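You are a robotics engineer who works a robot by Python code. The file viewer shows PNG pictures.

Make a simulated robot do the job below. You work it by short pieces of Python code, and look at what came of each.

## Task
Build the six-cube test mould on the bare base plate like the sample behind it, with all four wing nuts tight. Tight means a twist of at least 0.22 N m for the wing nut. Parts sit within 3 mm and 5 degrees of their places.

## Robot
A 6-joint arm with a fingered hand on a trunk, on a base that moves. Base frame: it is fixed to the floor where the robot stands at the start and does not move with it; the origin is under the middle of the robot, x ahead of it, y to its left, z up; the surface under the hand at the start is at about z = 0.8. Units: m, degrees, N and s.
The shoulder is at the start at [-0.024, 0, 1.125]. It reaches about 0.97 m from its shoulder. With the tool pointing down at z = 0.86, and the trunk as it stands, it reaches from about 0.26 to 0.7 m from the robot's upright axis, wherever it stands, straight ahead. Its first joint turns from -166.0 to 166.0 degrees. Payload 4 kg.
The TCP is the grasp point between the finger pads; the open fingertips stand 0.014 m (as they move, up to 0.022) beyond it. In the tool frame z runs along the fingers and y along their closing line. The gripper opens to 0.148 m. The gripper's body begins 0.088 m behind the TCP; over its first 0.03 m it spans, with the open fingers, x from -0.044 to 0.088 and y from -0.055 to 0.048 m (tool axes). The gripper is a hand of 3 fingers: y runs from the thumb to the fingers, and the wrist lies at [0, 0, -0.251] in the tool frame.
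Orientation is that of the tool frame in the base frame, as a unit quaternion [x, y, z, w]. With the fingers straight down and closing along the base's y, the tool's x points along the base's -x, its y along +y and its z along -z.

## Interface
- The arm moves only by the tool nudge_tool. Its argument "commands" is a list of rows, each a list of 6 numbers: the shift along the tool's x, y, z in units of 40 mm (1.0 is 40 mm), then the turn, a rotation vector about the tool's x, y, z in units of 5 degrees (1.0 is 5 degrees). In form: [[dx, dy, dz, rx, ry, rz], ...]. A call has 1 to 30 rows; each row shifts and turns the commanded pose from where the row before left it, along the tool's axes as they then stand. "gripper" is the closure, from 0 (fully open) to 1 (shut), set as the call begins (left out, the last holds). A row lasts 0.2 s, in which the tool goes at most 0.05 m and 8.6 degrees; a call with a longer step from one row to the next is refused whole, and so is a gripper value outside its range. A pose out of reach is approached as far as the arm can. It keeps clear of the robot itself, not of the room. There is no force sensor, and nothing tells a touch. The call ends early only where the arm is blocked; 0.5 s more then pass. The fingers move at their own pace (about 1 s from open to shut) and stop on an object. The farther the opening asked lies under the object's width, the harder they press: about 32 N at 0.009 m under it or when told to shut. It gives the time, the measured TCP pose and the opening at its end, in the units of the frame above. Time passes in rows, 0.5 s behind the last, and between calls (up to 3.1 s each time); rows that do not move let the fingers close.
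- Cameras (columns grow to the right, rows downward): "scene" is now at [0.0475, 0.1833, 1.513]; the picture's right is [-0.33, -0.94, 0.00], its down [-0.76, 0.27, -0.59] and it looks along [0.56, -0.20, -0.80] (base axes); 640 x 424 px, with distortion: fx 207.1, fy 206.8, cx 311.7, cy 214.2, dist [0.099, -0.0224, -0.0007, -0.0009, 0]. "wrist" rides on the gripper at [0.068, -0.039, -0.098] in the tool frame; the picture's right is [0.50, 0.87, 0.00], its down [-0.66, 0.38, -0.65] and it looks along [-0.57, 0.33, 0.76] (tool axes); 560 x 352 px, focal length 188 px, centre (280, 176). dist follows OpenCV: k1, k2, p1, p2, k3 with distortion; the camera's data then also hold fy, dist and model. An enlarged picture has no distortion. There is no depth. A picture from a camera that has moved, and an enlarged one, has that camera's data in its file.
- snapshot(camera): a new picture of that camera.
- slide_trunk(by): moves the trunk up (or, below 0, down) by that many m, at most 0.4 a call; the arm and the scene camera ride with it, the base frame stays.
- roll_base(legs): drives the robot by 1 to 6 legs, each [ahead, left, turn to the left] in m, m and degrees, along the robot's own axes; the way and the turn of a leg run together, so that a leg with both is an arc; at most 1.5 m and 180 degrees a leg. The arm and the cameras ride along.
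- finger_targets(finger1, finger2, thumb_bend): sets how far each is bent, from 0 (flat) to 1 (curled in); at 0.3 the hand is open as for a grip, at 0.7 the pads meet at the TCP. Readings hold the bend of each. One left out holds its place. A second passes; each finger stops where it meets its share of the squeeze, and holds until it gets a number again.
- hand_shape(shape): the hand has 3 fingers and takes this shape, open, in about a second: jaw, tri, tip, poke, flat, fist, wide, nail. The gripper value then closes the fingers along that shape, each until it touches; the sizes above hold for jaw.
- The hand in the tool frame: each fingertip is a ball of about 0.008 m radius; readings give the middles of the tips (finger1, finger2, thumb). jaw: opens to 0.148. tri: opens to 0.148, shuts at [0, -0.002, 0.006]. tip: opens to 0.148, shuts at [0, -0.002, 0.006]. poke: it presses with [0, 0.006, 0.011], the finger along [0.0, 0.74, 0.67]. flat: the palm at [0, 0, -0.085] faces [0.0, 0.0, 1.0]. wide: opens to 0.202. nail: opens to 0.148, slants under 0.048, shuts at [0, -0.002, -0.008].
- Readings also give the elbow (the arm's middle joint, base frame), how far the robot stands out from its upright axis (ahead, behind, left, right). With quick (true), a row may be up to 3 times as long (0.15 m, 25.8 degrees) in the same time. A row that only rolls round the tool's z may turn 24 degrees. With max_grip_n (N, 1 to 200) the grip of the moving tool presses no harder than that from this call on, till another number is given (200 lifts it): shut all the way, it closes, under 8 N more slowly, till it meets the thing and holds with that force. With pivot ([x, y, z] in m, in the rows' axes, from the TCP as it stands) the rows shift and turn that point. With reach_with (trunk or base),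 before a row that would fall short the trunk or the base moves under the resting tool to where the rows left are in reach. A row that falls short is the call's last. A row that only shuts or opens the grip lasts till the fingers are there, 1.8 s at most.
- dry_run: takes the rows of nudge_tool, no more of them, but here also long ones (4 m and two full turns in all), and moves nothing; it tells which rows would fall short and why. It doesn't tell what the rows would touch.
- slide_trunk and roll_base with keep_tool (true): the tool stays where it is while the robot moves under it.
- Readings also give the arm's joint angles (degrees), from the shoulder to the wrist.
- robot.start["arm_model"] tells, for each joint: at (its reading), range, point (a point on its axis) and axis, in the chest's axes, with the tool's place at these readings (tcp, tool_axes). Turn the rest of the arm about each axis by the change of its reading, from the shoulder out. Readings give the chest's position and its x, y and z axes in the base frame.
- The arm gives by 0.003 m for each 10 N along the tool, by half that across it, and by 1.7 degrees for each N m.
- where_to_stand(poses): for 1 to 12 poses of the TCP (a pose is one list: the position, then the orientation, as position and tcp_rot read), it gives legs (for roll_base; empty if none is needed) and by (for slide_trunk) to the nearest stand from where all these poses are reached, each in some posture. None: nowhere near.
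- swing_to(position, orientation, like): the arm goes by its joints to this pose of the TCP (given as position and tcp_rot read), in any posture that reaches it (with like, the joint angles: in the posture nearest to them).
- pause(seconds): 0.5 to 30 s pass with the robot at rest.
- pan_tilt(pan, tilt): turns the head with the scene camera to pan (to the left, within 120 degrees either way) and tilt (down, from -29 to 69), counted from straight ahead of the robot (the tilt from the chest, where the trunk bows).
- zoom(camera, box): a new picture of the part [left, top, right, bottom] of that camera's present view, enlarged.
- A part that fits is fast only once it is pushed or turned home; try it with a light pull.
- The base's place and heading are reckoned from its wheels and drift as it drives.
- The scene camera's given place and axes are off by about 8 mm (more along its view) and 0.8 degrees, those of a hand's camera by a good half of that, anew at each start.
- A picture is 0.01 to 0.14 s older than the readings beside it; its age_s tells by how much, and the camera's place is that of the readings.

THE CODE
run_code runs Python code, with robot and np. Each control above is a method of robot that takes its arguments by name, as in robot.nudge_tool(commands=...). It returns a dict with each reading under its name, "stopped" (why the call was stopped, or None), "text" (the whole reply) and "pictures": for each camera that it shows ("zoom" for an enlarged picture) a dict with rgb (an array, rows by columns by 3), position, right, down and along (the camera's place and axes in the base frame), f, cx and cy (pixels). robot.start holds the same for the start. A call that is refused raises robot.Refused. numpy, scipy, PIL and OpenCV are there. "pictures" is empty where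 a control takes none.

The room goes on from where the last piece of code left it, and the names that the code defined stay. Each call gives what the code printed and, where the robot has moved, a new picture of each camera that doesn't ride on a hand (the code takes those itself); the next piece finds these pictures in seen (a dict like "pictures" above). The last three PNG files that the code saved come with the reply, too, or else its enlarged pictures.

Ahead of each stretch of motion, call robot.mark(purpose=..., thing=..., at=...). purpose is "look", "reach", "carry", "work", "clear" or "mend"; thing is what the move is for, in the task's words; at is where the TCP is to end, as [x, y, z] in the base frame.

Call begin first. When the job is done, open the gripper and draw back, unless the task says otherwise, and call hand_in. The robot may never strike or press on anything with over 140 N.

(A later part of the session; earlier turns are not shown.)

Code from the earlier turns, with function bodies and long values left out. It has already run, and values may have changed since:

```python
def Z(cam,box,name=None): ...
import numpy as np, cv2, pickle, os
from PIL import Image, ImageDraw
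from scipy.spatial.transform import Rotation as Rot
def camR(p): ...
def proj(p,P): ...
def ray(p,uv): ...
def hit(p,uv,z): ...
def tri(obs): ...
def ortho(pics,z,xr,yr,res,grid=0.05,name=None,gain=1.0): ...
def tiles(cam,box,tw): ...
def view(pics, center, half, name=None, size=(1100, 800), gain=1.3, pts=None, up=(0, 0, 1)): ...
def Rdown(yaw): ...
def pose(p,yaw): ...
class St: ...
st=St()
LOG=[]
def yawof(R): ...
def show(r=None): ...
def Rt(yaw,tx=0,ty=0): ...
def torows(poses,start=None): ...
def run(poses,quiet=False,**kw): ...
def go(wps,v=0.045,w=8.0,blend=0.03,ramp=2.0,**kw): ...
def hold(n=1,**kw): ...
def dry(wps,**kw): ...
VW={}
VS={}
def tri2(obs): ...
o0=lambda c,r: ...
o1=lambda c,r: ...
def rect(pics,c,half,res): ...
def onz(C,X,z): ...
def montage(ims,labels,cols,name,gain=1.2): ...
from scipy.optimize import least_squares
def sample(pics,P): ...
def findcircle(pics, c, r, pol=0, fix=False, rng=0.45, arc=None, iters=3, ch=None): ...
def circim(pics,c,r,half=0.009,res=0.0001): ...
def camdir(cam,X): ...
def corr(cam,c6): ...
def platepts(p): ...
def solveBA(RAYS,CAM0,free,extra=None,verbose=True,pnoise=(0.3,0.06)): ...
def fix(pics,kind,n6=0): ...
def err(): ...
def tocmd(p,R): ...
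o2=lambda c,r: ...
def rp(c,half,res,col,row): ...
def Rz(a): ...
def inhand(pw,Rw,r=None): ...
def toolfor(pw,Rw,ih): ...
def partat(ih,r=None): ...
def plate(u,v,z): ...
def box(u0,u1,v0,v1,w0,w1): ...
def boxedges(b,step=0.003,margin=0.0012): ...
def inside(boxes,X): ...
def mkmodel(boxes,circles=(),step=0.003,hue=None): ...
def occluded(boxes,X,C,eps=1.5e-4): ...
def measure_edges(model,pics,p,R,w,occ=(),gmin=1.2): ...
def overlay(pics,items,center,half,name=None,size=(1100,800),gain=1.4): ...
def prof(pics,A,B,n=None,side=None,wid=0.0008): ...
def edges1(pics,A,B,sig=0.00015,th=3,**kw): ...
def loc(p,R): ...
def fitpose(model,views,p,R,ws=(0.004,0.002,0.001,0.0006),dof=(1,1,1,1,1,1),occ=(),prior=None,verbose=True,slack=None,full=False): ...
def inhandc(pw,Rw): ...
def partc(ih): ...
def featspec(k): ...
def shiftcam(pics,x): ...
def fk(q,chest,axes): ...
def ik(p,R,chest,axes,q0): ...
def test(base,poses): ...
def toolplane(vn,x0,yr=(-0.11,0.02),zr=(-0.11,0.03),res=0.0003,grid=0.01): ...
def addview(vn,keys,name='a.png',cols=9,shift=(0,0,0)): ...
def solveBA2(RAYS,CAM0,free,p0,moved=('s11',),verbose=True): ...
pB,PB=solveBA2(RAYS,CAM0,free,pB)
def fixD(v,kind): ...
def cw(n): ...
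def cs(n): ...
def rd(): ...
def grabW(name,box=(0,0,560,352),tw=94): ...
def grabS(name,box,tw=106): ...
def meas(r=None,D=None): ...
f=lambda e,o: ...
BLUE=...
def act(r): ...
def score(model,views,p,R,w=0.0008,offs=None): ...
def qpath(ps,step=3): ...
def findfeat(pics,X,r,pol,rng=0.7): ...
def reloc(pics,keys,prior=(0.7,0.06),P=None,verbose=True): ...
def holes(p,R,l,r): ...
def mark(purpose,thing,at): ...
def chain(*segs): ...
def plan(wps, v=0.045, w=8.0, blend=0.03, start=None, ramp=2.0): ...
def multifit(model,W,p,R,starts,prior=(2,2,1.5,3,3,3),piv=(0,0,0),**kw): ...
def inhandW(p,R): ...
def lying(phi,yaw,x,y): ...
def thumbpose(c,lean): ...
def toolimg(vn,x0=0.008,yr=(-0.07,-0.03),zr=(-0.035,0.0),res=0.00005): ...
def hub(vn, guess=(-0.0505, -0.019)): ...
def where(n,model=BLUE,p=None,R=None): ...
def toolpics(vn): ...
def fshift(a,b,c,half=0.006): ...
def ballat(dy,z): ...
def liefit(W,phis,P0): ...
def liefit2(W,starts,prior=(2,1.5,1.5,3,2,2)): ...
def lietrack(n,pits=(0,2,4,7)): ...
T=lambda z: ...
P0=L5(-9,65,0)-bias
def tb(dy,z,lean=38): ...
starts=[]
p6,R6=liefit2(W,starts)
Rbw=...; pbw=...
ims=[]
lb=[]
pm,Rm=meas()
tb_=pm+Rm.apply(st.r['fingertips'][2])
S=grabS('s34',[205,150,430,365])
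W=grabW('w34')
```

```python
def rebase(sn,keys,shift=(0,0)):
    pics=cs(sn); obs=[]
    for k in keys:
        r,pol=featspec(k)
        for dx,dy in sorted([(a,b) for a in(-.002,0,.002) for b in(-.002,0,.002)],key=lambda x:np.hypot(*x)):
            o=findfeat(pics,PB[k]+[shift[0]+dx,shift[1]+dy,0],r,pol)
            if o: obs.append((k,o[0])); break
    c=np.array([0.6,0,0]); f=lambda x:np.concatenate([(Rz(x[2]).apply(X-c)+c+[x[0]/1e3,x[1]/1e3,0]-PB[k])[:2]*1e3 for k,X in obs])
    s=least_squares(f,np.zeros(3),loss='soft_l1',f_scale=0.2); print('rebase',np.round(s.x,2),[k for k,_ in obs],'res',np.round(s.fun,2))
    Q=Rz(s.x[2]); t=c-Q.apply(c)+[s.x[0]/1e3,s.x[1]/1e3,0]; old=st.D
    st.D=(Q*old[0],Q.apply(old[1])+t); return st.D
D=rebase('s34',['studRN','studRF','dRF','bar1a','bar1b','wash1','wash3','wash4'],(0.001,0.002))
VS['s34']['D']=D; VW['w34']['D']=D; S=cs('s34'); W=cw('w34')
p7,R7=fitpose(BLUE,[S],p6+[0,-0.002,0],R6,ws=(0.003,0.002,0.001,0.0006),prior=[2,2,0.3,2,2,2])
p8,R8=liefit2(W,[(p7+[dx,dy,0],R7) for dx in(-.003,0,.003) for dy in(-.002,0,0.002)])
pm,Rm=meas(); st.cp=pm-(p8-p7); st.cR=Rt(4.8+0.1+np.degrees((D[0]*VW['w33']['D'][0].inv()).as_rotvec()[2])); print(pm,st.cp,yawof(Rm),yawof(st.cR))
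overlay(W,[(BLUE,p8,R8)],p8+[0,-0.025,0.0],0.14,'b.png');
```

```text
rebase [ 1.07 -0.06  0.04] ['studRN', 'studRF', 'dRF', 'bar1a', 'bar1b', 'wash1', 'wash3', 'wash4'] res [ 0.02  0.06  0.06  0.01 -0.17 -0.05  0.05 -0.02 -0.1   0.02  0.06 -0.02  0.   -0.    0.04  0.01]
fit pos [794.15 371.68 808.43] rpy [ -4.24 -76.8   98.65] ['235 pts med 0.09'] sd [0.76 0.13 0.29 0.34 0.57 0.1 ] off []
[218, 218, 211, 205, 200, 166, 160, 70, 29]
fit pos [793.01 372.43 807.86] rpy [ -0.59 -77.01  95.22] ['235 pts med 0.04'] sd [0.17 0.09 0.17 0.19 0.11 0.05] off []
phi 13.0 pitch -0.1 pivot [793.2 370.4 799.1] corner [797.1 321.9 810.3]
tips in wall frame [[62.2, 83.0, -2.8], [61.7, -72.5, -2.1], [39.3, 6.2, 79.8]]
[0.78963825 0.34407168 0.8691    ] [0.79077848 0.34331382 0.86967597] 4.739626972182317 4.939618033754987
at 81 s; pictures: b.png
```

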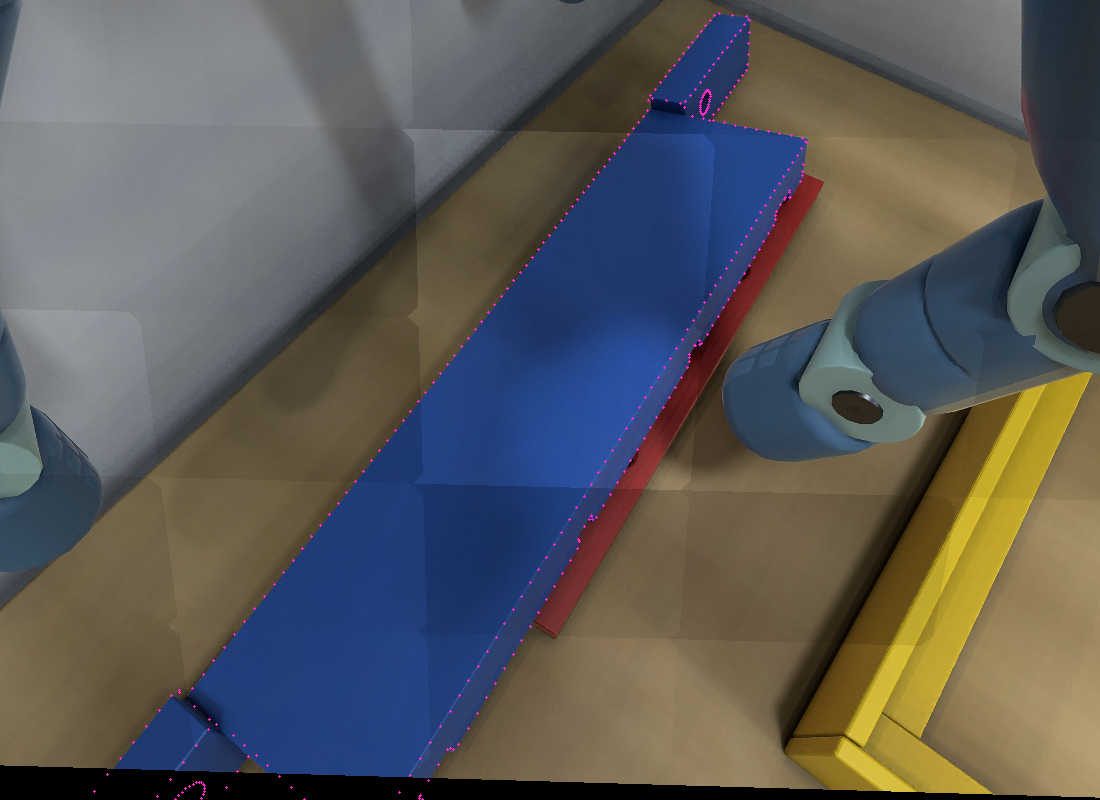

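```python
for cp,cR,r in LOG:
    p=np.array(r['position']); R=Rot.from_quat(r['tcp_rot']); b=r['robot x, y, heading']; so=r['stands out']; wr=p+R.apply([0,0,-0.251])
    print('t%.0f'%r['time_s'],'tcp',np.round(p[:2],3),'wrist',np.round(wr[:2],3),'yaw %.0f'%yawof(R),'ahead-tcp %.3f ahead-wrist %.3f'%(so[0]+b[0]-p[0],so[0]+b[0]-wr[0]),'left-tcp %.3f left-wrist %.3f'%(so[2]+b[1]-p[1],so[2]+b[1]-wr[1]),r['bend'],r['joint angles'][0])
S2=grabS('s35',[170,130,280,240]); view(S2,st.cp+[0,0,0.2],0.2,'a.png');
```

```text
t3 tcp [ 0.413 -0.056] wrist [ 0.412 -0.056] yaw -90 ahead-tcp 0.056 ahead-wrist 0.056 left-tcp 0.405 left-wrist 0.406 [0.5, 0.5, 0.5] 7.6
t4 tcp [ 0.412 -0.047] wrist [ 0.412 -0.046] yaw -92 ahead-tcp 0.054 ahead-wrist 0.054 left-tcp 0.397 left-wrist 0.396 [0.54, 0.54, 0.54] 6.1
t6 tcp [ 0.412 -0.047] wrist [ 0.413 -0.046] yaw -92 ahead-tcp 0.055 ahead-wrist 0.055 left-tcp 0.397 left-wrist 0.396 [0.62, 0.62, 0.63] 6.3
t9 tcp [ 0.532 -0.102] wrist [ 0.534 -0.103] yaw -91 ahead-tcp 0.059 ahead-wrist 0.058 left-tcp 0.452 left-wrist 0.452 [0.71, 0.71, 0.7] 10.5
t11 tcp [ 0.413 -0.049] wrist [ 0.413 -0.049] yaw -92 ahead-tcp 0.055 ahead-wrist 0.054 left-tcp 0.399 left-wrist 0.399 [0.54, 0.54, 0.54] 6.3
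t13 tcp [ 0.414 -0.048] wrist [ 0.414 -0.048] yaw -92 ahead-tcp 0.055 ahead-wrist 0.054 left-tcp 0.397 left-wrist 0.397 [0.65, 0.65, 0.63] 6.4
t14 tcp [ 0.413 -0.05 ] wrist [ 0.414 -0.05 ] yaw -92 ahead-tcp 0.055 ahead-wrist 0.054 left-tcp 0.399 left-wrist 0.399 [0.71, 0.71, 0.63] 6.4
t15 tcp [ 0.413 -0.049] wrist [ 0.413 -0.049] yaw -92 ahead-tcp 0.055 ahead-wrist 0.055 left-tcp 0.398 left-wrist 0.397 [0.71, 0.71, 0.63] 6.3
t18 tcp [ 0.532 -0.103] wrist [ 0.533 -0.108] yaw -93 ahead-tcp 0.060 ahead-wrist 0.058 left-tcp 0.452 left-wrist 0.457 [0.71, 0.71, 0.63] 11.1
t20 tcp [ 0.534 -0.103] wrist [ 0.537 -0.114] yaw -93 ahead-tcp 0.062 ahead-wrist 0.058 left-tcp 0.452 left-wrist 0.462 [0.71, 0.71, 0.63] 11.5
t21 tcp [ 0.532 -0.103] wrist [ 0.535 -0.113] yaw -93 ahead-tcp 0.062 ahead-wrist 0.060 left-tcp 0.452 left-wrist 0.462 [0.71, 0.71, 0.63] 11.5
t24 tcp [ 0.534 -0.114] wrist [ 0.534 -0.114] yaw -102 ahead-tcp 0.062 ahead-wrist 0.062 left-tcp 0.464 left-wrist 0.464 [0.5, 0.5, 0.5] 11.8
t27 tcp [ 0.682 -0.094] wrist [ 0.682 -0.094] yaw -102 ahead-tcp 0.056 ahead-wrist 0.055 left-tcp 0.469 left-wrist 0.470 [0.54, 0.54, 0.54] 11.3
t29 tcp [ 0.681 -0.093] wrist [ 0.681 -0.094] yaw -102 ahead-tcp 0.055 ahead-wrist 0.055 left-tcp 0.468 left-wrist 0.469 [0.56, 0.56, 0.7] 11.3
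t30 tcp [ 0.681 -0.094] wrist [ 0.681 -0.094] yaw -102 ahead-tcp 0.055 ahead-wrist 0.055 left-tcp 0.469 left-wrist 0.469 [0.57, 0.57, 0.72] 11.4
t31 tcp [ 0.682 -0.094] wrist [ 0.682 -0.093] yaw -102 ahead-tcp 0.055 ahead-wrist 0.055 left-tcp 0.468 left-wrist 0.467 [0.57, 0.57, 0.72] 11.4
t37 tcp [ 0.469 -0.1  ] wrist [ 0.512 -0.098] yaw 89 ahead-tcp 0.096 ahead-wrist 0.053 left-tcp 0.474 left-wrist 0.472 [0.57, 0.57, 0.72] 16.8
t39 tcp [ 0.468 -0.1  ] wrist [ 0.507 -0.097] yaw 89 ahead-tcp 0.091 ahead-wrist 0.052 left-tcp 0.474 left-wrist 0.472 [0.57, 0.57, 0.72] 17.1
t40 tcp [ 0.467 -0.1  ] wrist [ 0.506 -0.098] yaw 89 ahead-tcp 0.092 ahead-wrist 0.053 left-tcp 0.475 left-wrist 0.473 [0.48, 0.48, 0.62] 17.1
t46 tcp [0.738 0.38 ] wrist [0.738 0.337] yaw -1 ahead-tcp 0.071 ahead-wrist 0.071 left-tcp 0.045 left-wrist 0.088 [0.48, 0.48, 0.61] -27.6
t47 tcp [0.738 0.38 ] wrist [0.737 0.337] yaw -1 ahead-tcp 0.058 ahead-wrist 0.059 left-tcp 0.039 left-wrist 0.082 [0.61, 0.61, 0.7] -27.6
t49 tcp [0.739 0.38 ] wrist [0.738 0.336] yaw -1 ahead-tcp 0.056 ahead-wrist 0.057 left-tcp 0.040 left-wrist 0.083 [0.59, 0.61, 0.69] -27.5
t53 tcp [ 0.588 -0.102] wrist [ 0.557 -0.101] yaw -91 ahead-tcp 0.037 ahead-wrist 0.068 left-tcp 0.477 left-wrist 0.476 [0.61, 0.67, 0.7] 15.6
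t57 tcp [0.725 0.356] wrist [0.727 0.308] yaw 2 ahead-tcp 0.068 ahead-wrist 0.066 left-tcp 0.046 left-wrist 0.094 [0.5, 0.5, 0.5] -25.7
t58 tcp [0.724 0.356] wrist [0.727 0.309] yaw 2 ahead-tcp 0.069 ahead-wrist 0.066 left-tcp 0.046 left-wrist 0.093 [0.5, 0.5, 0.5] -25.8
t58 tcp [0.724 0.356] wrist [0.726 0.31 ] yaw 2 ahead-tcp 0.069 ahead-wrist 0.067 left-tcp 0.046 left-wrist 0.092 [0.5, 0.5, 0.5] -25.9
t61 tcp [0.725 0.353] wrist [0.728 0.206] yaw 2 ahead-tcp 0.069 ahead-wrist 0.066 left-tcp 0.040 left-wrist 0.186 [0.5, 0.5, 0.49] -17.2
t61 tcp [0.725 0.351] wrist [0.728 0.205] yaw 2 ahead-tcp 0.070 ahead-wrist 0.067 left-tcp 0.040 left-wrist 0.187 [0.5, 0.5, 0.5] -17.2
t62 tcp [0.726 0.351] wrist [0.73  0.206] yaw 2 ahead-tcp 0.069 ahead-wrist 0.065 left-tcp 0.039 left-wrist 0.185 [0.5, 0.5, 0.51] -17.2
t64 tcp [0.729 0.362] wrist [0.728 0.363] yaw 2 ahead-tcp 0.069 ahead-wrist 0.070 left-tcp 0.059 left-wrist 0.058 [0.5, 0.5, 0.5] -29.8
t65 tcp [0.732 0.361] wrist [0.731 0.361] yaw 2 ahead-tcp 0.070 ahead-wrist 0.071 left-tcp 0.060 left-wrist 0.060 [0.47, 0.47, 0.47] -29.5
t66 tcp [0.732 0.361] wrist [0.731 0.36 ] yaw 2 ahead-tcp 0.067 ahead-wrist 0.068 left-tcp 0.059 left-wrist 0.060 [0.51, 0.51, 0.5] -29.5
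t68 tcp [0.733 0.362] wrist [0.732 0.363] yaw 2 ahead-tcp 0.052 ahead-wrist 0.053 left-tcp 0.061 left-wrist 0.059 [0.68, 0.69, 0.51] -29.7
t69 tcp [0.734 0.36 ] wrist [0.733 0.359] yaw 2 ahead-tcp 0.053 ahead-wrist 0.054 left-tcp 0.058 left-wrist 0.058 [0.69, 0.69, 0.52] -29.3
t70 tcp [0.735 0.354] wrist [0.712 0.353] yaw 2 ahead-tcp 0.049 ahead-wrist 0.072 left-tcp 0.061 left-wrist 0.061 [0.69, 0.7, 0.51] -29.8
t72 tcp [0.788 0.35 ] wrist [0.748 0.349] yaw 3 ahead-tcp 0.045 ahead-wrist 0.085 left-tcp 0.059 left-wrist 0.060 [0.69, 0.7, 0.51] -28.0
t73 tcp [0.789 0.349] wrist [0.749 0.346] yaw 4 ahead-tcp 0.060 ahead-wrist 0.100 left-tcp 0.058 left-wrist 0.061 [0.48, 0.48, 0.48] -27.9
t76 tcp [0.731 0.332] wrist [0.742 0.178] yaw 4 ahead-tcp 0.069 ahead-wrist 0.058 left-tcp 0.043 left-wrist 0.197 [0.5, 0.5, 0.5] -14.4
t78 tcp [0.72  0.344] wrist [0.719 0.344] yaw 4 ahead-tcp 0.068 ahead-wrist 0.069 left-tcp 0.059 left-wrist 0.059 [0.5, 0.5, 0.5] -29.0
t80 tcp [0.788 0.344] wrist [0.786 0.345] yaw 5 ahead-tcp 0.070 ahead-wrist 0.071 left-tcp 0.058 left-wrist 0.058 [0.5, 0.5, 0.5] -29.0
t81 tcp [0.788 0.343] wrist [0.786 0.344] yaw 5 ahead-tcp 0.087 ahead-wrist 0.089 left-tcp 0.067 left-wrist 0.067 [0.24, 0.24, 0.42] -29.0
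at 81 s; pictures: a.png
```

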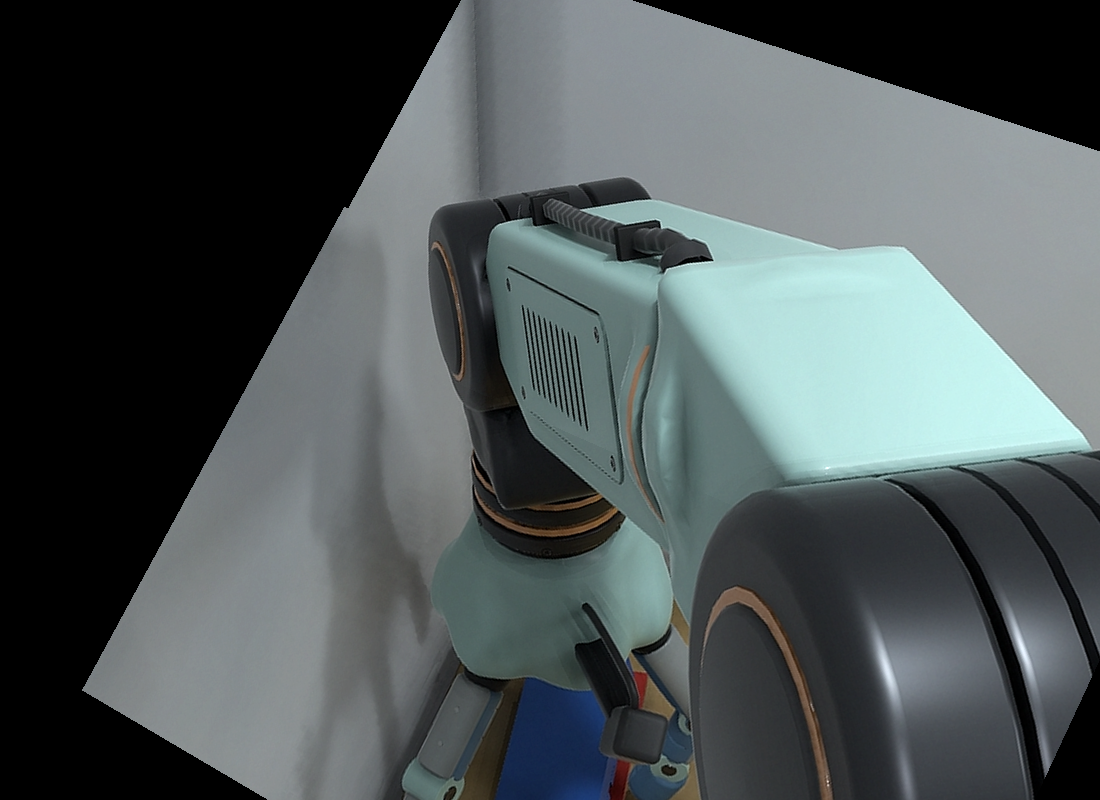

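```python
act(robot.finger_targets(finger1=0.3,finger2=0.3,thumb_bend=0.55))
tips=np.array(st.r['fingertips']); fm=(tips[0]+tips[1])/2; print(fm)
YW=4.65; ydir=Rz(YW).apply([0,1,0]); L7=loc(p7,R7); P0=L7(-9,0,0); P0[2]=0.8
Rg=Rt(YW,5.2); F=P0+0.0120*ydir+[0,0,0.0098]; pg=F-Rg.apply([0,0.041,0.006]); print(P0,pg,Rg.apply([0,0,1]),'wrist y',(pg+Rg.apply([0,0,-0.251]))[1]+0.059)
if abs(fm[1]-0.041)<0.002:
    go([(pg+[0,0.001,0.022],Rg,0.02),(pg,Rg,0.007)],w=3,blend=0.006,ramp=1.5)
    print(st.r['stands out'][2]+st.r['robot x, y, heading'][1])
    W=grabW('w36'); p8,R8=liefit2(W,[(p7+[dx,dy,0],R7) for dx in(-.002,0) for dy in(0,0.002)])
    overlay(W,[(BLUE,p8,R8)],p8+[0,-0.025,0.0],0.14,'b.png');
```

```text
t 82.0 stop=None pos [0.7896 0.3441 0.8691] yaw 4.74 zax [ 0.0061 -0.0017 -1.    ] open 0.0891
   meas-cmd mm [-1.1  0.8 -0.6] deg [-0.1  -0.35 -0.2 ] bend [0.3, 0.29, 0.55] tips [[0.071, 0.0401, 0.0062], [-0.0713, 0.0409, 0.0062], [0.0004, -0.0343, 0.0065]]
   q [-29.0, 58.1, 0.0, 53.8, -4.4, 61.3, -63.9] chest [0.1626, 0.0193, 1.129] base [0.2197, 0.0216, 0.1]
[-0.00015  0.0405   0.0062 ]
[0.79446197 0.36964402 0.8       ] [0.7967552  0.34144966 0.81949124] [ 0.00734747 -0.09033426 -0.9958844 ] wrist y 0.42312356435933984
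t 83.4 stop=None pos [0.796  0.3431 0.8188] yaw 4.39 zax [ 0.0115 -0.0876 -0.9961] open 0.0896
   meas-cmd mm [-0.7  1.6 -0.7] deg [ 0.16 -0.26 -0.24] bend [0.3, 0.29, 0.55] tips [[0.071, 0.0401, 0.0062], [-0.0713, 0.0409, 0.0062], [0.0004, -0.0343, 0.0065]]
   q [-30.0, 66.4, 0.0, 45.5, -9.6, 63.8, -60.2] chest [0.1627, 0.0194, 1.129] base [0.2197, 0.0216, 0.1]
0.42560000000000003
[172, 170, 167, 166]
fit pos [792.06 371.71 808.67] rpy [ -0.39 -76.6   94.89] ['197 pts med 0.04'] sd [0.23 0.1  0.14 0.19 0.1  0.05] off []
phi 13.4 pitch -0.1 pivot [792.2 369.6 799.9] corner [796.  321.1 811.5]
tips in wall frame [[2.7, 69.2, -10.3], [3.2, -73.1, -10.8], [-8.2, -1.3, 63.4]]
at 83 s; pictures: scene, b.png
```

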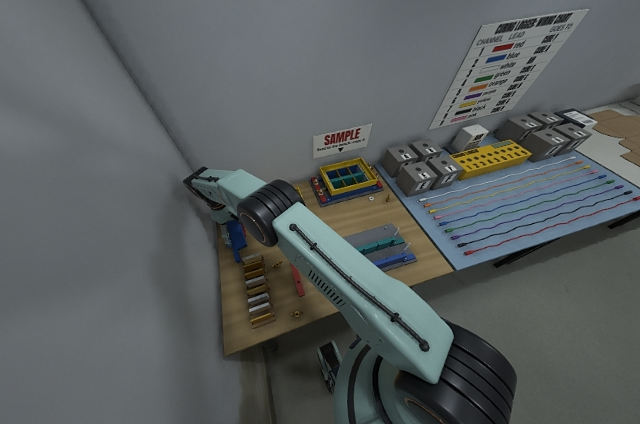

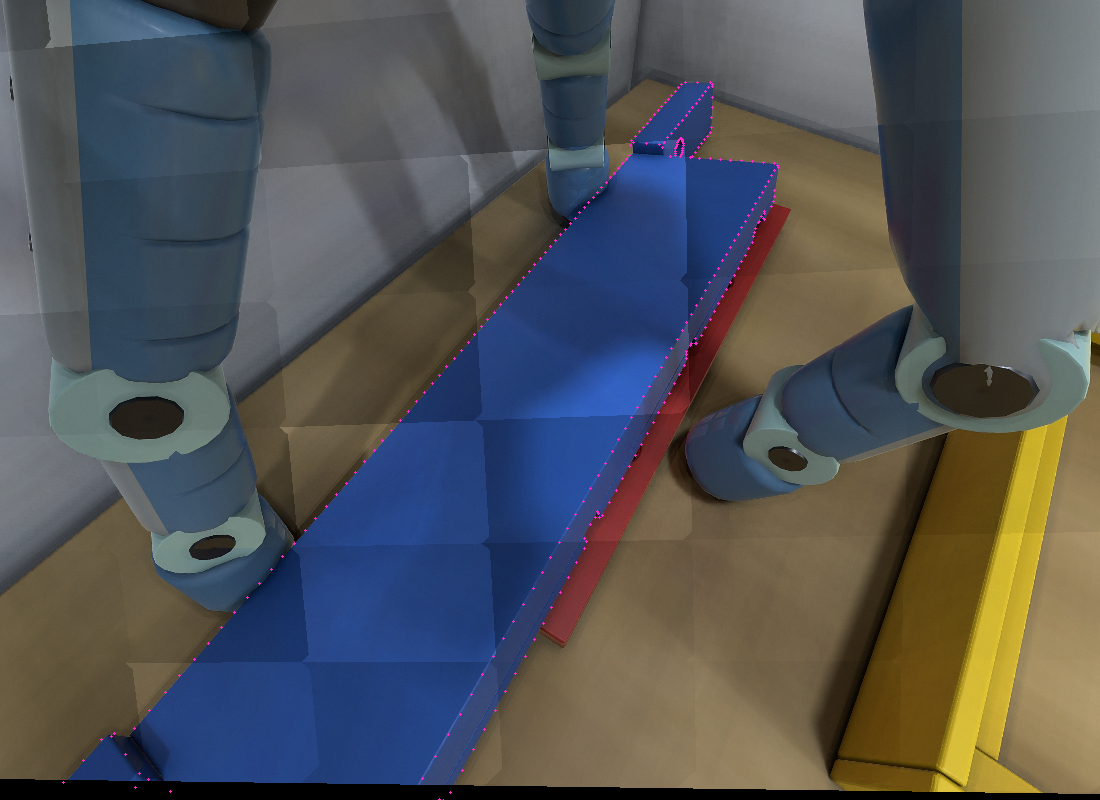

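```python
run([(st.cp-0.004*ydir+[-0.001,0,0.0004],st.cR)]*2)
act(robot.finger_targets(thumb_bend=0.72))
hold(5)
W=grabW('w37')
starts=[]
for phi in(5,9,13):
  for dy in(0.0,0.004,0.008,0.012):
    R0=Rz(94.7)*Rot.from_euler('y',-(90-phi),degrees=True); starts.append((np.array([0.7925,0.3696+dy,0.8+(13-phi)*0.0004])-R0.apply([-0.009,0,0]),R0))
p8,R8=liefit2(W,starts)
overlay(W,[(BLUE,p8,R8)],p8+[0,-0.025,0.0],0.14,'b.png');
```

```text
t 84.3 stop=None pos [0.7966 0.3406 0.8187] yaw 4.61 zax [ 0.0137 -0.0894 -0.9959] open 0.0900
   meas-cmd mm [ 0.6  3.1 -1.2] deg [ 0.05 -0.37 -0.  ] bend [0.29, 0.3, 0.55] tips [[0.0721, 0.0407, 0.0059], [-0.0717, 0.0413, 0.0058], [0.0004, -0.0343, 0.0065]]
   q [-29.8, 65.6, 0.0, 46.9, -9.6, 63.0, -60.4] chest [0.1627, 0.0197, 1.129] base [0.2197, 0.0216, 0.1]
t 85.6 stop=None pos [0.796  0.3385 0.821 ] yaw 4.50 zax [ 0.0118 -0.0935 -0.9955] open 0.0778
   meas-cmd mm [-0.1  1.   1.1] deg [-0.18 -0.27 -0.12] bend [0.28, 0.28, 0.69] tips [[0.0716, 0.0462, 0.0056], [-0.0707, 0.0457, 0.0052], [-0.0006, -0.0146, 0.0089]]
   q [-29.8, 65.5, 0.0, 46.8, -9.9, 63.5, -60.3] chest [0.1623, 0.0193, 1.129] base [0.2197, 0.0217, 0.2]
t 86.8 stop=None pos [0.7959 0.3388 0.8211] yaw 4.60 zax [ 0.0196 -0.0872 -0.996 ] open 0.0770
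   meas-cmd mm [-0.2  1.3  1.2] deg [ 0.18 -0.71  0.01] bend [0.29, 0.28, 0.69] tips [[0.0705, 0.0445, 0.0048], [-0.0712, 0.046, 0.0061], [-0.0006, -0.0146, 0.0089]]
   q [-29.8, 65.1, 0.0, 47.6, -9.8, 62.6, -60.2] chest [0.1621, 0.0191, 1.129] base [0.2197, 0.0216, 0.1]
[183, 176, 175, 109, 104, 91, 63, 59, 51, 31, 26, 19]
fit pos [790.71 376.82 808.45] rpy [ -1.23 -76.55  95.8 ] ['204 pts med 0.06'] sd [0.19 0.09 0.14 0.16 0.1  0.06] off []
phi 13.4 pitch -0.3 pivot [790.9 374.7 799.7] corner [794.8 326.3 811.3]
tips in wall frame [[4.6, 68.3, -4.6], [4.6, -73.4, -6.1], [-7.5, -2.8, 53.4]]
at 87 s; pictures: scene, b.png
```

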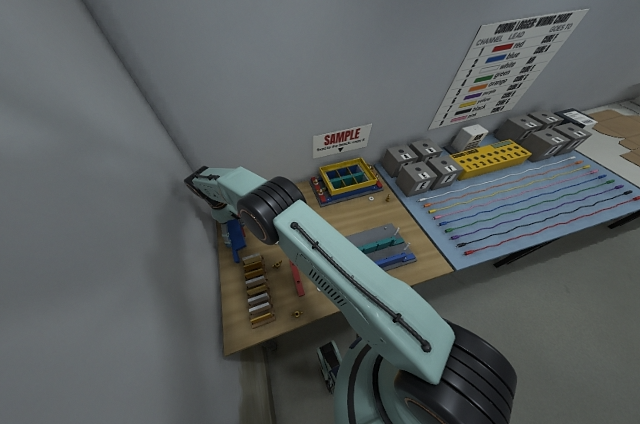

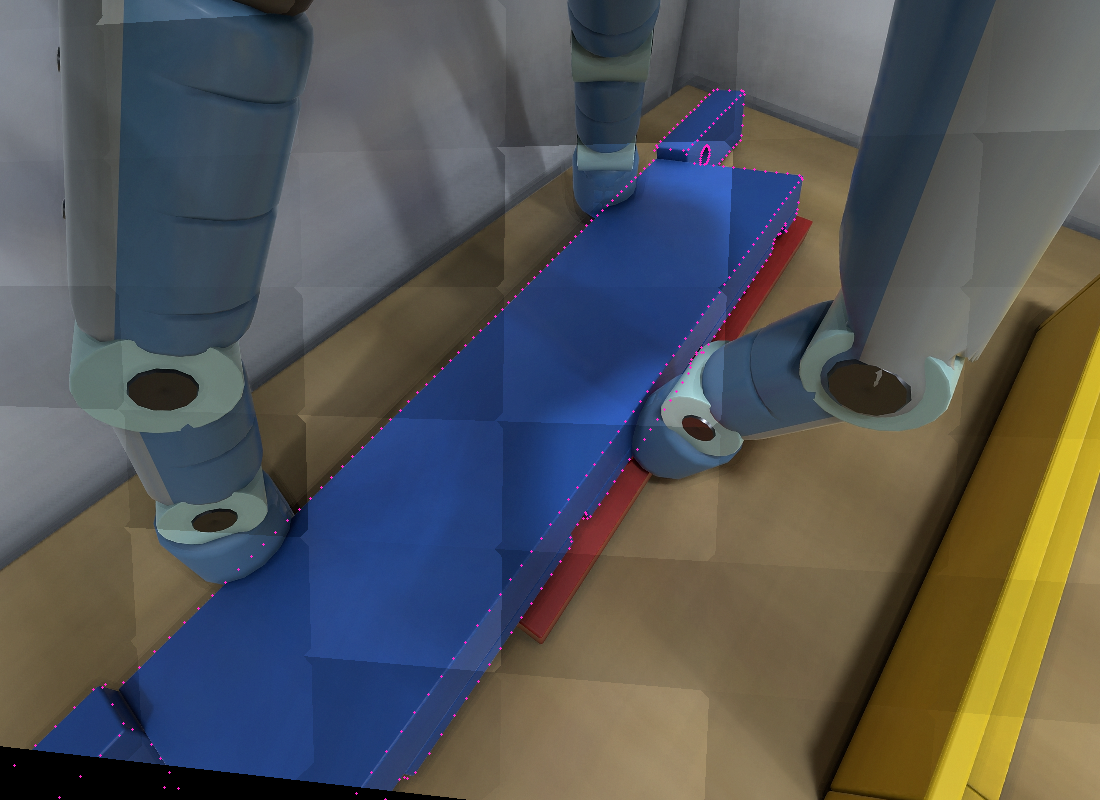

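```python
ih=inhandW(p8,R8)
go([(st.cp+[0,-0.004,0.014],Rt(YW,3))],v=0.005,w=1,ramp=1)
def lietrack2(n,phis=(-6,-3,0,3),dzs=(0,-0.002)):
    W=grabW(n); pp,RR=partat(ih); starts=[]
    for a in phis:
      for dzz in dzs:
        R0=RR*Rot.from_euler('y',a,degrees=True); c=pp+RR.apply([-0.002,0,0.025]); starts.append((c+[0,0,dzz]-R0.apply([-0.002,0,0.025]),R0))
    p,R=liefit2(W,starts); overlay(W,[(BLUE,p,R)],p+R.apply([0,0,0.025]),0.14,'b.png'); return W,p,R
W,p9,R9=lietrack2('w38')
```

```text
t 87.9 stop=None pos [0.7959 0.3362 0.8284] yaw 4.62 zax [ 0.0087 -0.0636 -0.9979] open 0.0762
   meas-cmd mm [-0.2  2.7 -5.5] deg [-0.66 -0.25 -0.02] bend [0.29, 0.28, 0.69] tips [[0.0702, 0.0442, 0.0048], [-0.0703, 0.0449, 0.006], [-0.0006, -0.0146, 0.0089]]
   q [-29.0, 63.0, 0.0, 50.5, -8.1, 61.3, -61.8] chest [0.1636, 0.0221, 1.1297] base [0.2197, 0.0216, 0.1]
[169, 169, 169, 151, 115, 61, 33, 15]
fit pos [789.5  373.73 814.74] rpy [  4.73 -83.31  90.26] ['186 pts med 0.04'] sd [0.2  0.1  0.14 0.2  0.11 0.06] off []
phi 6.7 pitch 0.6 pivot [789.5 372.7 805.8] corner [793.9 323.2 811.6]
tips in wall frame [[5.8, 66.9, -5.6], [6.4, -73.6, -5.4], [-0.4, -3.6, 53.4]]
at 88 s; pictures: scene, b.png
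```

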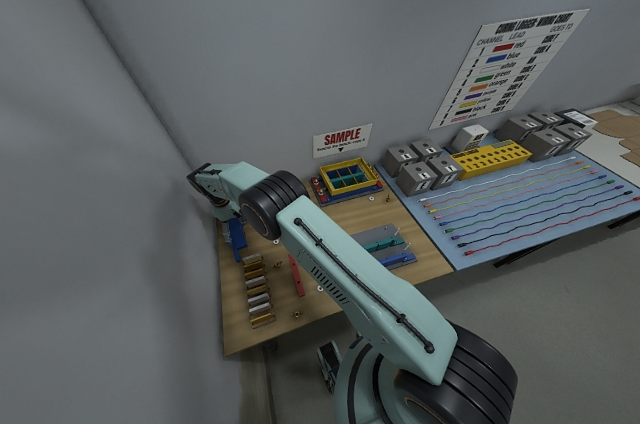

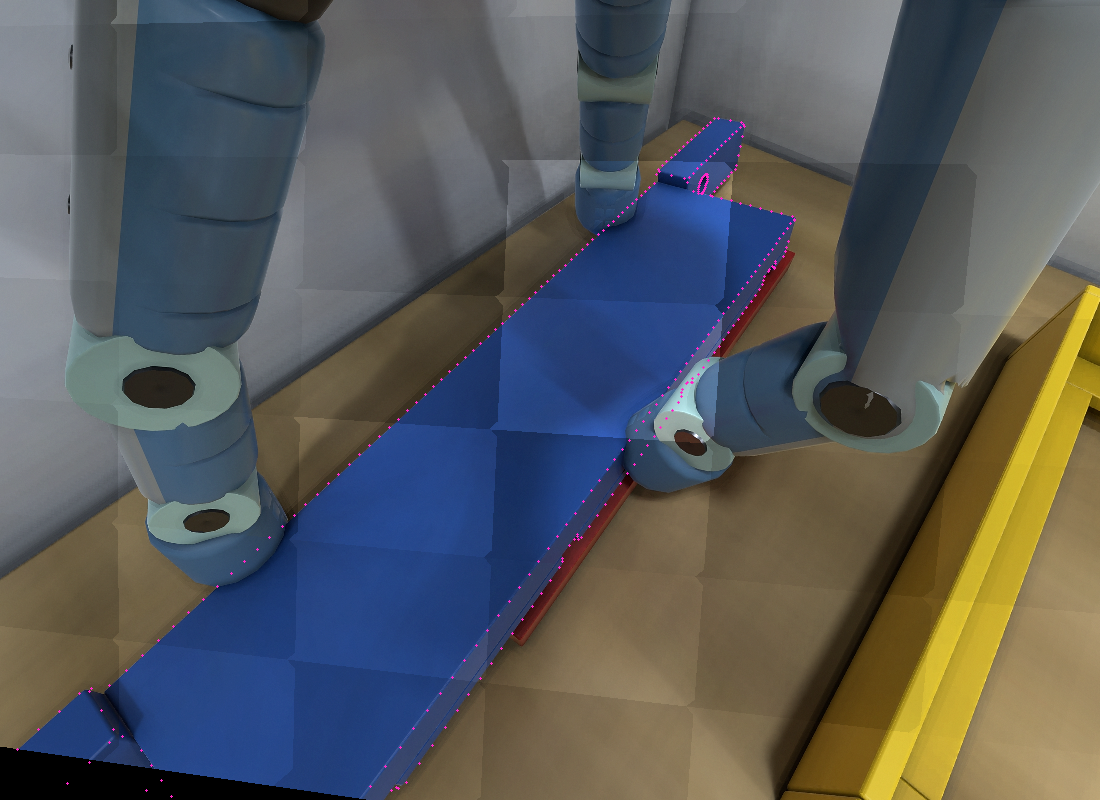

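```python
pbw,Rbw=fitpose(BAR,[W],pb2+[-0.002,0.006,0],Rz(4.5),occ=[(BLUE['boxes'],p9,R9)],dof=(1,1,0,0,0,1),prior=[2,4,1,.2,.2,1],ws=(0.005,0.004,0.003,0.002,0.001,0.0006))
overlay(W,[(BLUE,p9,R9),(BAR,pbw,Rbw)],p9+R9.apply([0,0,0.04]),0.1,'a.png')
print('bar centre line in wall frame',R9.inv().apply(pbw+Rbw.apply([-0.03,0,0.008])-p9)*1e3)
```

```text
fit pos [822.76 339.13 800.  ] rpy [0.   0.   4.88] ['2 pts med 0.02'] sd [2.   1.21 0.95] off []
bar centre line in wall frame [-11.0226971   -0.20901573  36.26479145]
at 88 s; pictures: a.png
```

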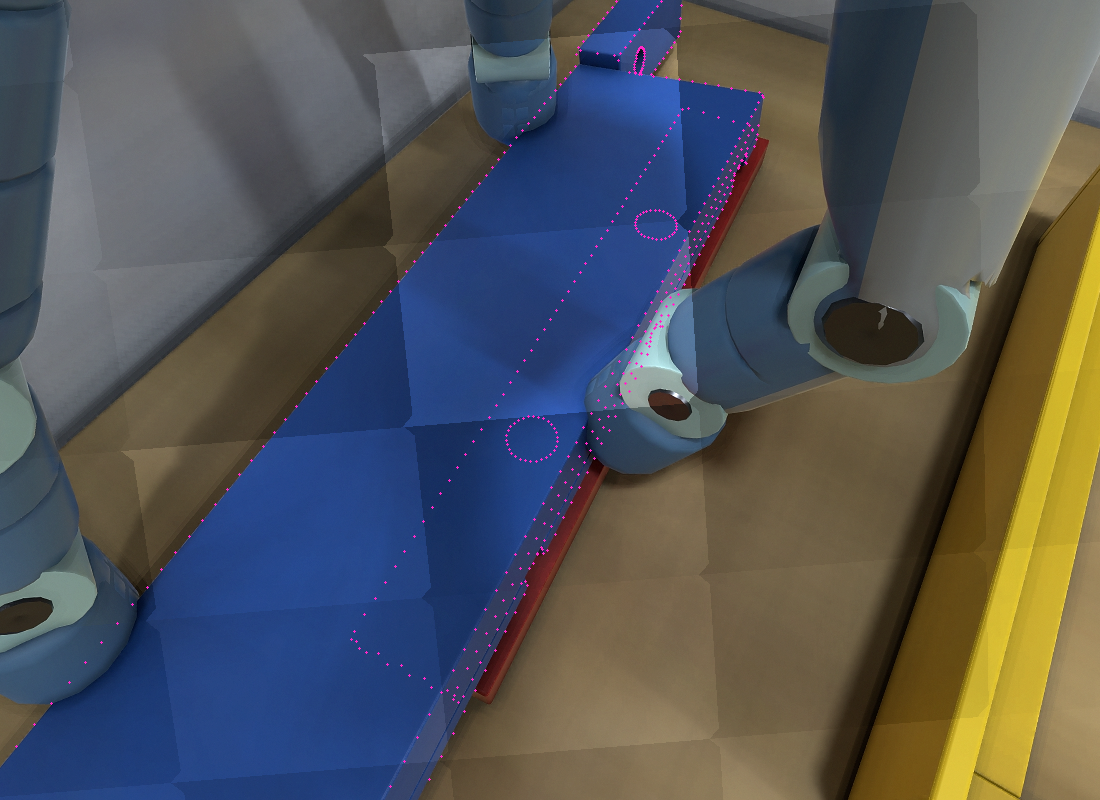

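```python
v=view(W,p9+R9.apply([0,0,0.04]),0.1)
for uv in((488,702),(768,140),(484,693),(765,139)): print(uv,np.round(hit(v,uv,0.7997),4),np.round(hit(v,uv,0.8077),4))
v2=view(W,(0.755,0.318,0.804),0.02,'a.png',gain=2.5)
```

```text
(488, 702) [0.7467 0.3185 0.7997] [0.7458 0.3173 0.8077]
(768, 140) [0.9116 0.3328 0.7997] [0.9003 0.3307 0.8077]
(484, 693) [0.7475 0.3199 0.7997] [0.7466 0.3186 0.8077]
(765, 139) [0.9116 0.3337 0.7997] [0.9003 0.3315 0.8077]
at 88 s; pictures: a.png
```

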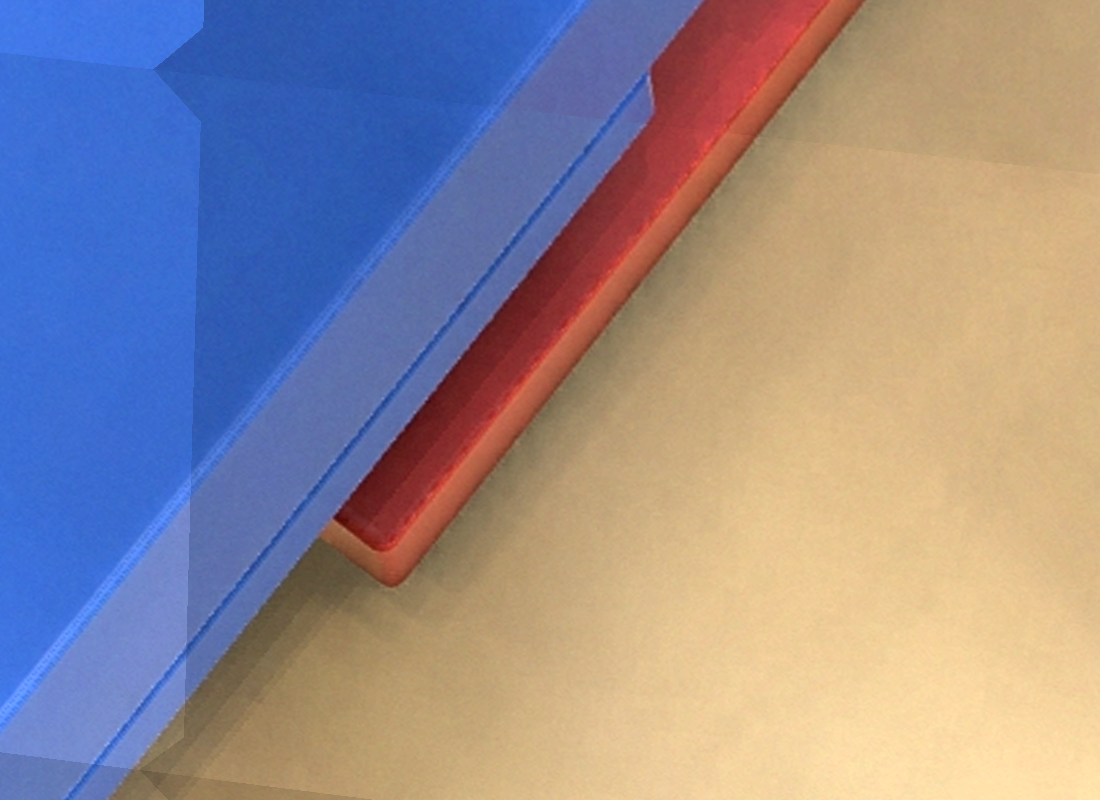

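```python
ih=inhandW(p9,R9); e1,eR1=err()
Rw=Rz(94.6)*Rot.from_euler('y',-90,degrees=True)
def TT(y,z,k):
    p,R=toolfor(np.array([0.7905,y,z])-Rw.apply([-0.009,0,0.0224]),Rw,ih)
    e=k*e1+(1-k)*np.array([-0.0003,0.0012,0.0003]); return p-e,Rot.from_rotvec(eR1.as_rotvec()*k).inv()*R
ps=plan([TT(0.347,0.812,1),TT(0.332,0.8115,1),TT(0.332,0.8075,0.9),TT(0.332,0.8077,0)],v=0.008,w=3.5,blend=0.003,ramp=1); print(len(ps),np.round(qpath(ps,3)))
run(ps)
W,p9,R9=lietrack2('w39',dzs=(0,-0.002,0.002))
```

```text
6 [[-28.  61.   0.  53.  -6.  60. -64.   0.]
 [-25.  58.   0.  60.   0.  53. -70.   0.]
 [-25.  58.   0.  60.  -1.  53. -69.   0.]]
t 89.5 stop=None pos [0.7946 0.317  0.8257] yaw 4.08 zax [ 0.0121  0.0525 -0.9985] open 0.0762
   meas-cmd mm [-0.5  2.8  0.1] deg [-0.02 -0.2  -0.16] bend [0.29, 0.29, 0.69] tips [[0.0702, 0.0442, 0.0048], [-0.0703, 0.0449, 0.006], [-0.0006, -0.0146, 0.0089]]
   q [-25.4, 58.5, 0.0, 60.2, -1.0, 52.4, -68.2] chest [0.1633, 0.0217, 1.1298] base [0.2197, 0.0216, 0.1]
[173, 171, 171, 171, 169, 144, 143, 65, 56, 53, 40, 36]
fit pos [790.22 354.58 815.25] rpy [ -9.42 -89.61 103.68] ['181 pts med 0.04'] sd [0.21 0.11 0.13 0.21 0.11 0.08] off []
phi 0.4 pitch -0.1 pivot [790.2 354.5 806.3] corner [793.9 304.7 806.6]
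tips in wall frame [[6.9, 68.4, -6.8], [7.8, -72.1, -7.0], [0.5, -2.3, 51.9]]
at 90 s; pictures: scene, b.png
```

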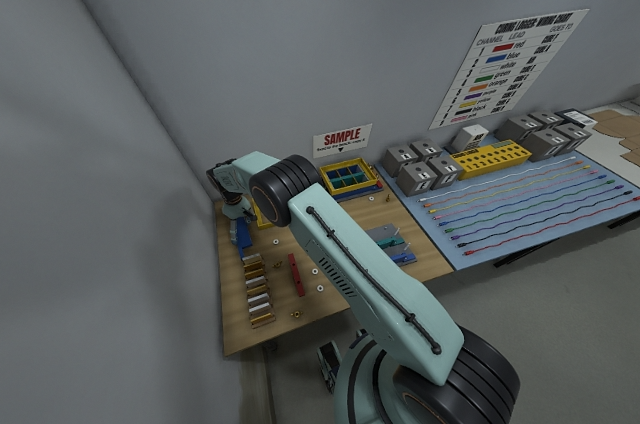

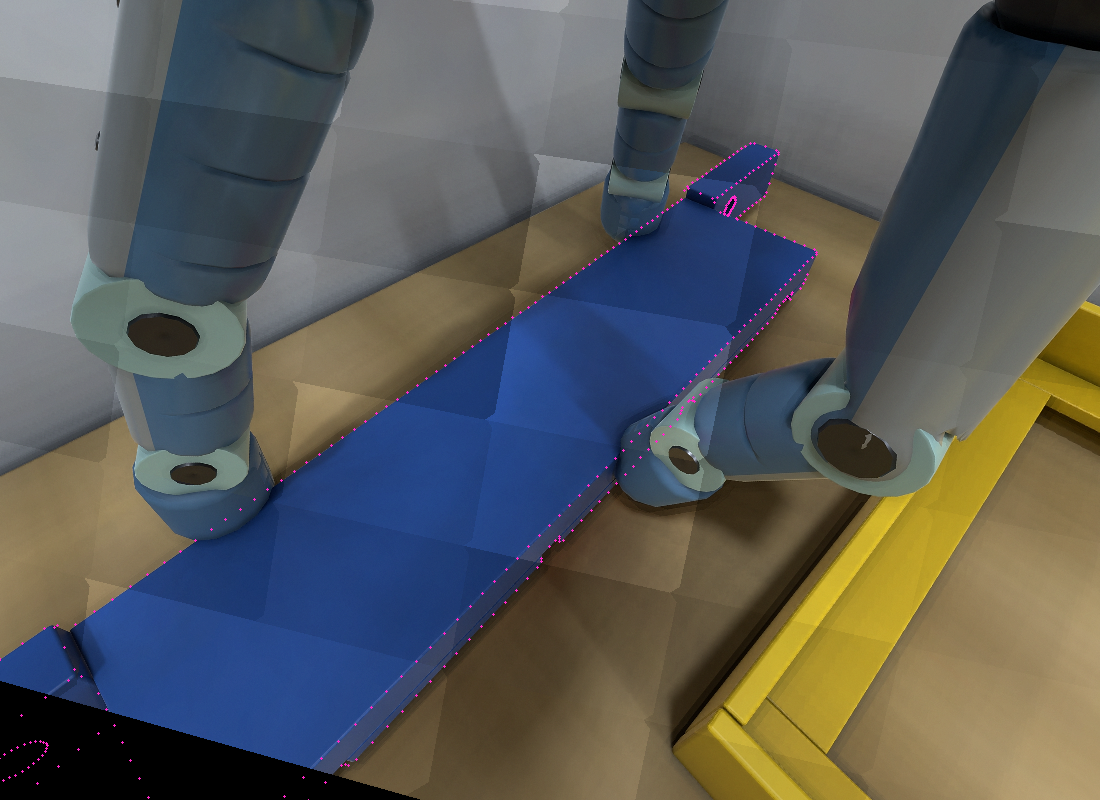

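```python
act(robot.finger_targets(thumb_bend=0.56))
W=grabW('w40'); pa,Ra=liefit2(W,[(p9+[0,dy,0],R9) for dy in(-0.007,-0.005,-0.003,-0.001,0.001)])
tips=np.array(st.r['fingertips']); fy=(tips[0,1]+tips[1,1])/2; print(fy)
overlay(W,[(BLUE,pa,Ra)],pa+Ra.apply([0,0,0.025]),0.14,'b.png');
```

```text
t 90.9 stop=None pos [0.7933 0.3161 0.8234] yaw 4.08 zax [ 0.012   0.0545 -0.9984] open 0.0876
   meas-cmd mm [-1.8  1.9 -2.2] deg [ 0.09 -0.19 -0.16] bend [0.3, 0.31, 0.56] tips [[0.0703, 0.0424, 0.0049], [-0.0672, 0.0427, 0.0068], [-0.0003, -0.0324, 0.0052]]
   q [-25.3, 58.7, 0.0, 60.2, -0.8, 52.4, -68.5] chest [0.1622, 0.0203, 1.1295] base [0.2197, 0.0216, 0.1]
[180, 180, 179, 116, 49]
fit pos [789.32 349.23 816.63] rpy [163.33 -89.61 -67.72] ['191 pts med 0.04'] sd [0.19 0.09 0.12 0.21 0.09 0.06] off []
phi -0.4 pitch 0.1 pivot [789.3 349.3 807.6] corner [794.2 299.5 807.3]
tips in wall frame [[2.8, 68.3, -11.2], [3.4, -69.1, -7.8], [0.3, -0.3, 65.5]]
0.042550000000000004
at 91 s; pictures: scene, b.png
```

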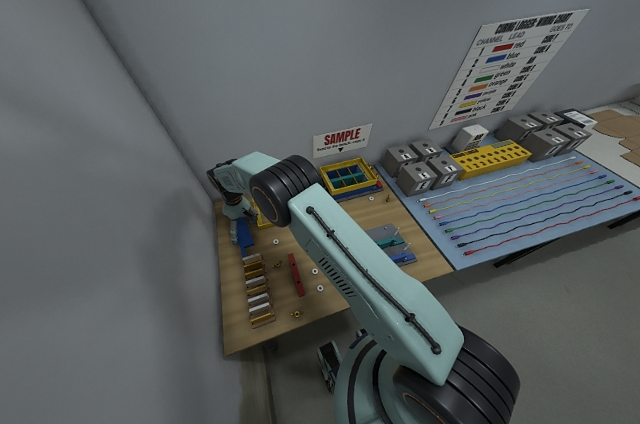

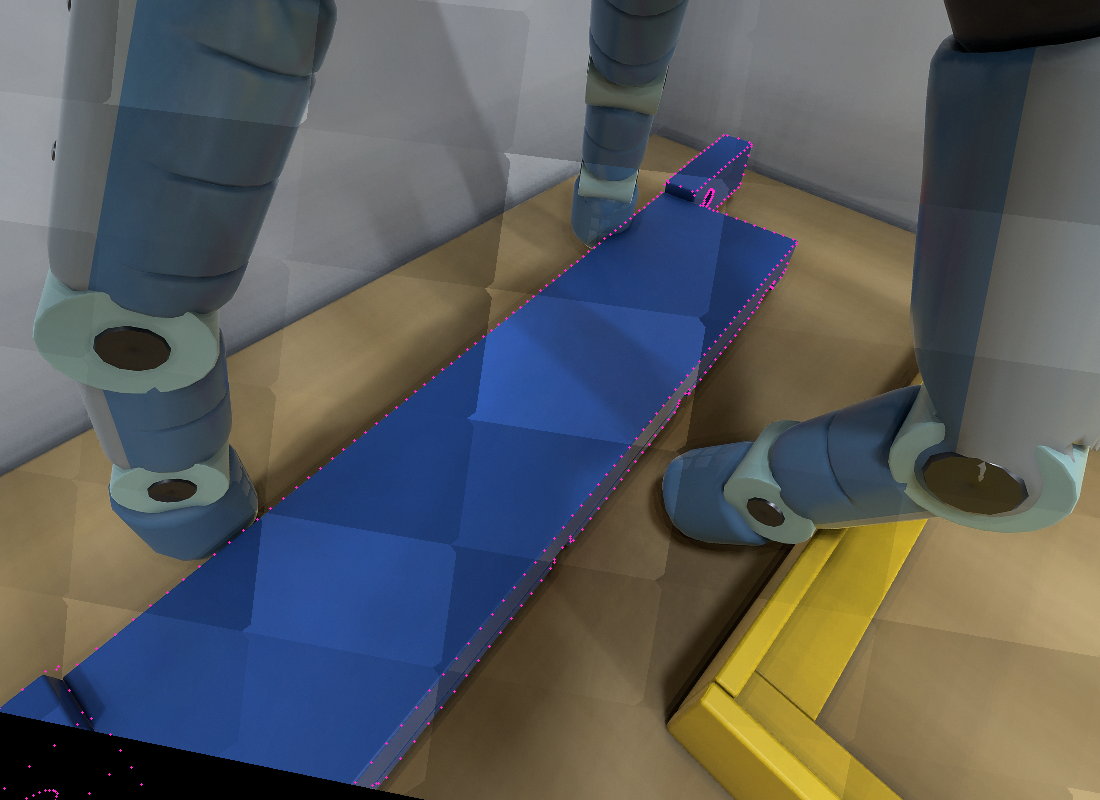

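```python
La=loc(pa,Ra); yw=np.degrees(np.arctan2(*(-Ra.apply([0,1,0]))[1::-1])); print(yw)
e,eR=err(); e=np.array([e[0],e[1],-0.0005])
Rg=Rt(yw,0.5); F=La(-4.5,0,-8.5); pg=F-Rg.apply([0.0,0.0426,0.0058]); print(pg,st.cp+e)
go([(pg-e+[0,0.001,0.005],eR.inv()*Rg),(pg-e,eR.inv()*Rg)],v=0.005,w=1.5,blend=0.002,ramp=1)
W=grabW('w41'); pa,Ra=liefit2(W,[(pa+[0,dy,0],Ra) for dy in(-0.002,0,0.002)])
act(robot.finger_targets(thumb_bend=0.73))
hold(5)
W=grabW('w42'); pa,Ra=liefit2(W,[(pa+[0,dy,0],Ra) for dy in(0.002,0.004,0.006,0.008,0.01)])
overlay(W,[(BLUE,pa,Ra)],pa+Ra.apply([0,0,0.025]),0.14,'b.png');
```

```text
5.604750917032593
[0.79263688 0.31537512 0.81835314] [0.79331359 0.31608147 0.82509148]
t 92.4 stop=None pos [0.7938 0.3153 0.8168] yaw 5.08 zax [ 0.0005 -0.012  -0.9999] open 0.0842
   meas-cmd mm [-0.6  1.8 -2.1] deg [-0.1  -0.18 -0.68] bend [0.31, 0.3, 0.56] tips [[0.0694, 0.039, 0.0067], [-0.0704, 0.042, 0.0061], [-0.0004, -0.0307, 0.0038]]
   q [-26.5, 61.2, 0.0, 56.3, -4.8, 56.2, -66.2] chest [0.1619, 0.0203, 1.1295] base [0.2196, 0.0216, 0.1]
[177, 68, 68]
fit pos [789.38 346.74 816.12] rpy [-12.05 -89.7  107.39] ['195 pts med 0.04'] sd [0.21 0.09 0.11 0.25 0.1  0.06] off []
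phi 0.3 pitch -0.1 pivot [789.4 346.7 807.1] corner [794.  296.9 807.4]
tips in wall frame [[-6.3, 67.7, -7.5], [-6.0, -72.1, -9.9], [-3.1, -1.7, 62.5]]
t 93.7 stop=None pos [0.7955 0.3131 0.8189] yaw 5.19 zax [ 0.0087 -0.0156 -0.9998] open 0.0799
   meas-cmd mm [ 1.1 -0.4  0. ] deg [-0.3  -0.65 -0.57] bend [0.27, 0.27, 0.69] tips [[0.0732, 0.0468, 0.0037], [-0.0715, 0.0464, 0.0053], [0.0, -0.015, 0.0095]]
   q [-26.5, 60.8, 0.0, 56.9, -5.5, 55.5, -65.9] chest [0.162, 0.0198, 1.1295] base [0.2197, 0.0216, 0.1]
t 94.9 stop=None pos [0.7933 0.3145 0.8172] yaw 5.20 zax [ 0.0067 -0.0157 -0.9999] open 0.0783
   meas-cmd mm [-1.1  1.  -1.7] deg [-0.31 -0.54 -0.57] bend [0.28, 0.27, 0.69] tips [[0.0715, 0.0434, 0.0048], [-0.0715, 0.0464, 0.0053], [-0.0002, -0.015, 0.0074]]
   q [-26.5, 61.0, 0.0, 56.5, -5.2, 56.0, -65.9] chest [0.162, 0.0198, 1.1295] base [0.2197, 0.0216, 0.1]
[180, 180, 116, 69, 29]
fit pos [789.4  351.36 818.56] rpy [-177.31  -88.27  -87.07] ['191 pts med 0.04'] sd [0.19 0.09 0.11 0.23 0.09 0.06] off []
phi -1.7 pitch -0.1 pivot [789.4 351.6 809.6] corner [794.3 301.9 808.1]
tips in wall frame [[-7.3, 70.9, -6.5], [-7.4, -72.1, -8.5], [-6.9, -0.4, 52.4]]
at 95 s; pictures: scene, b.png
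```

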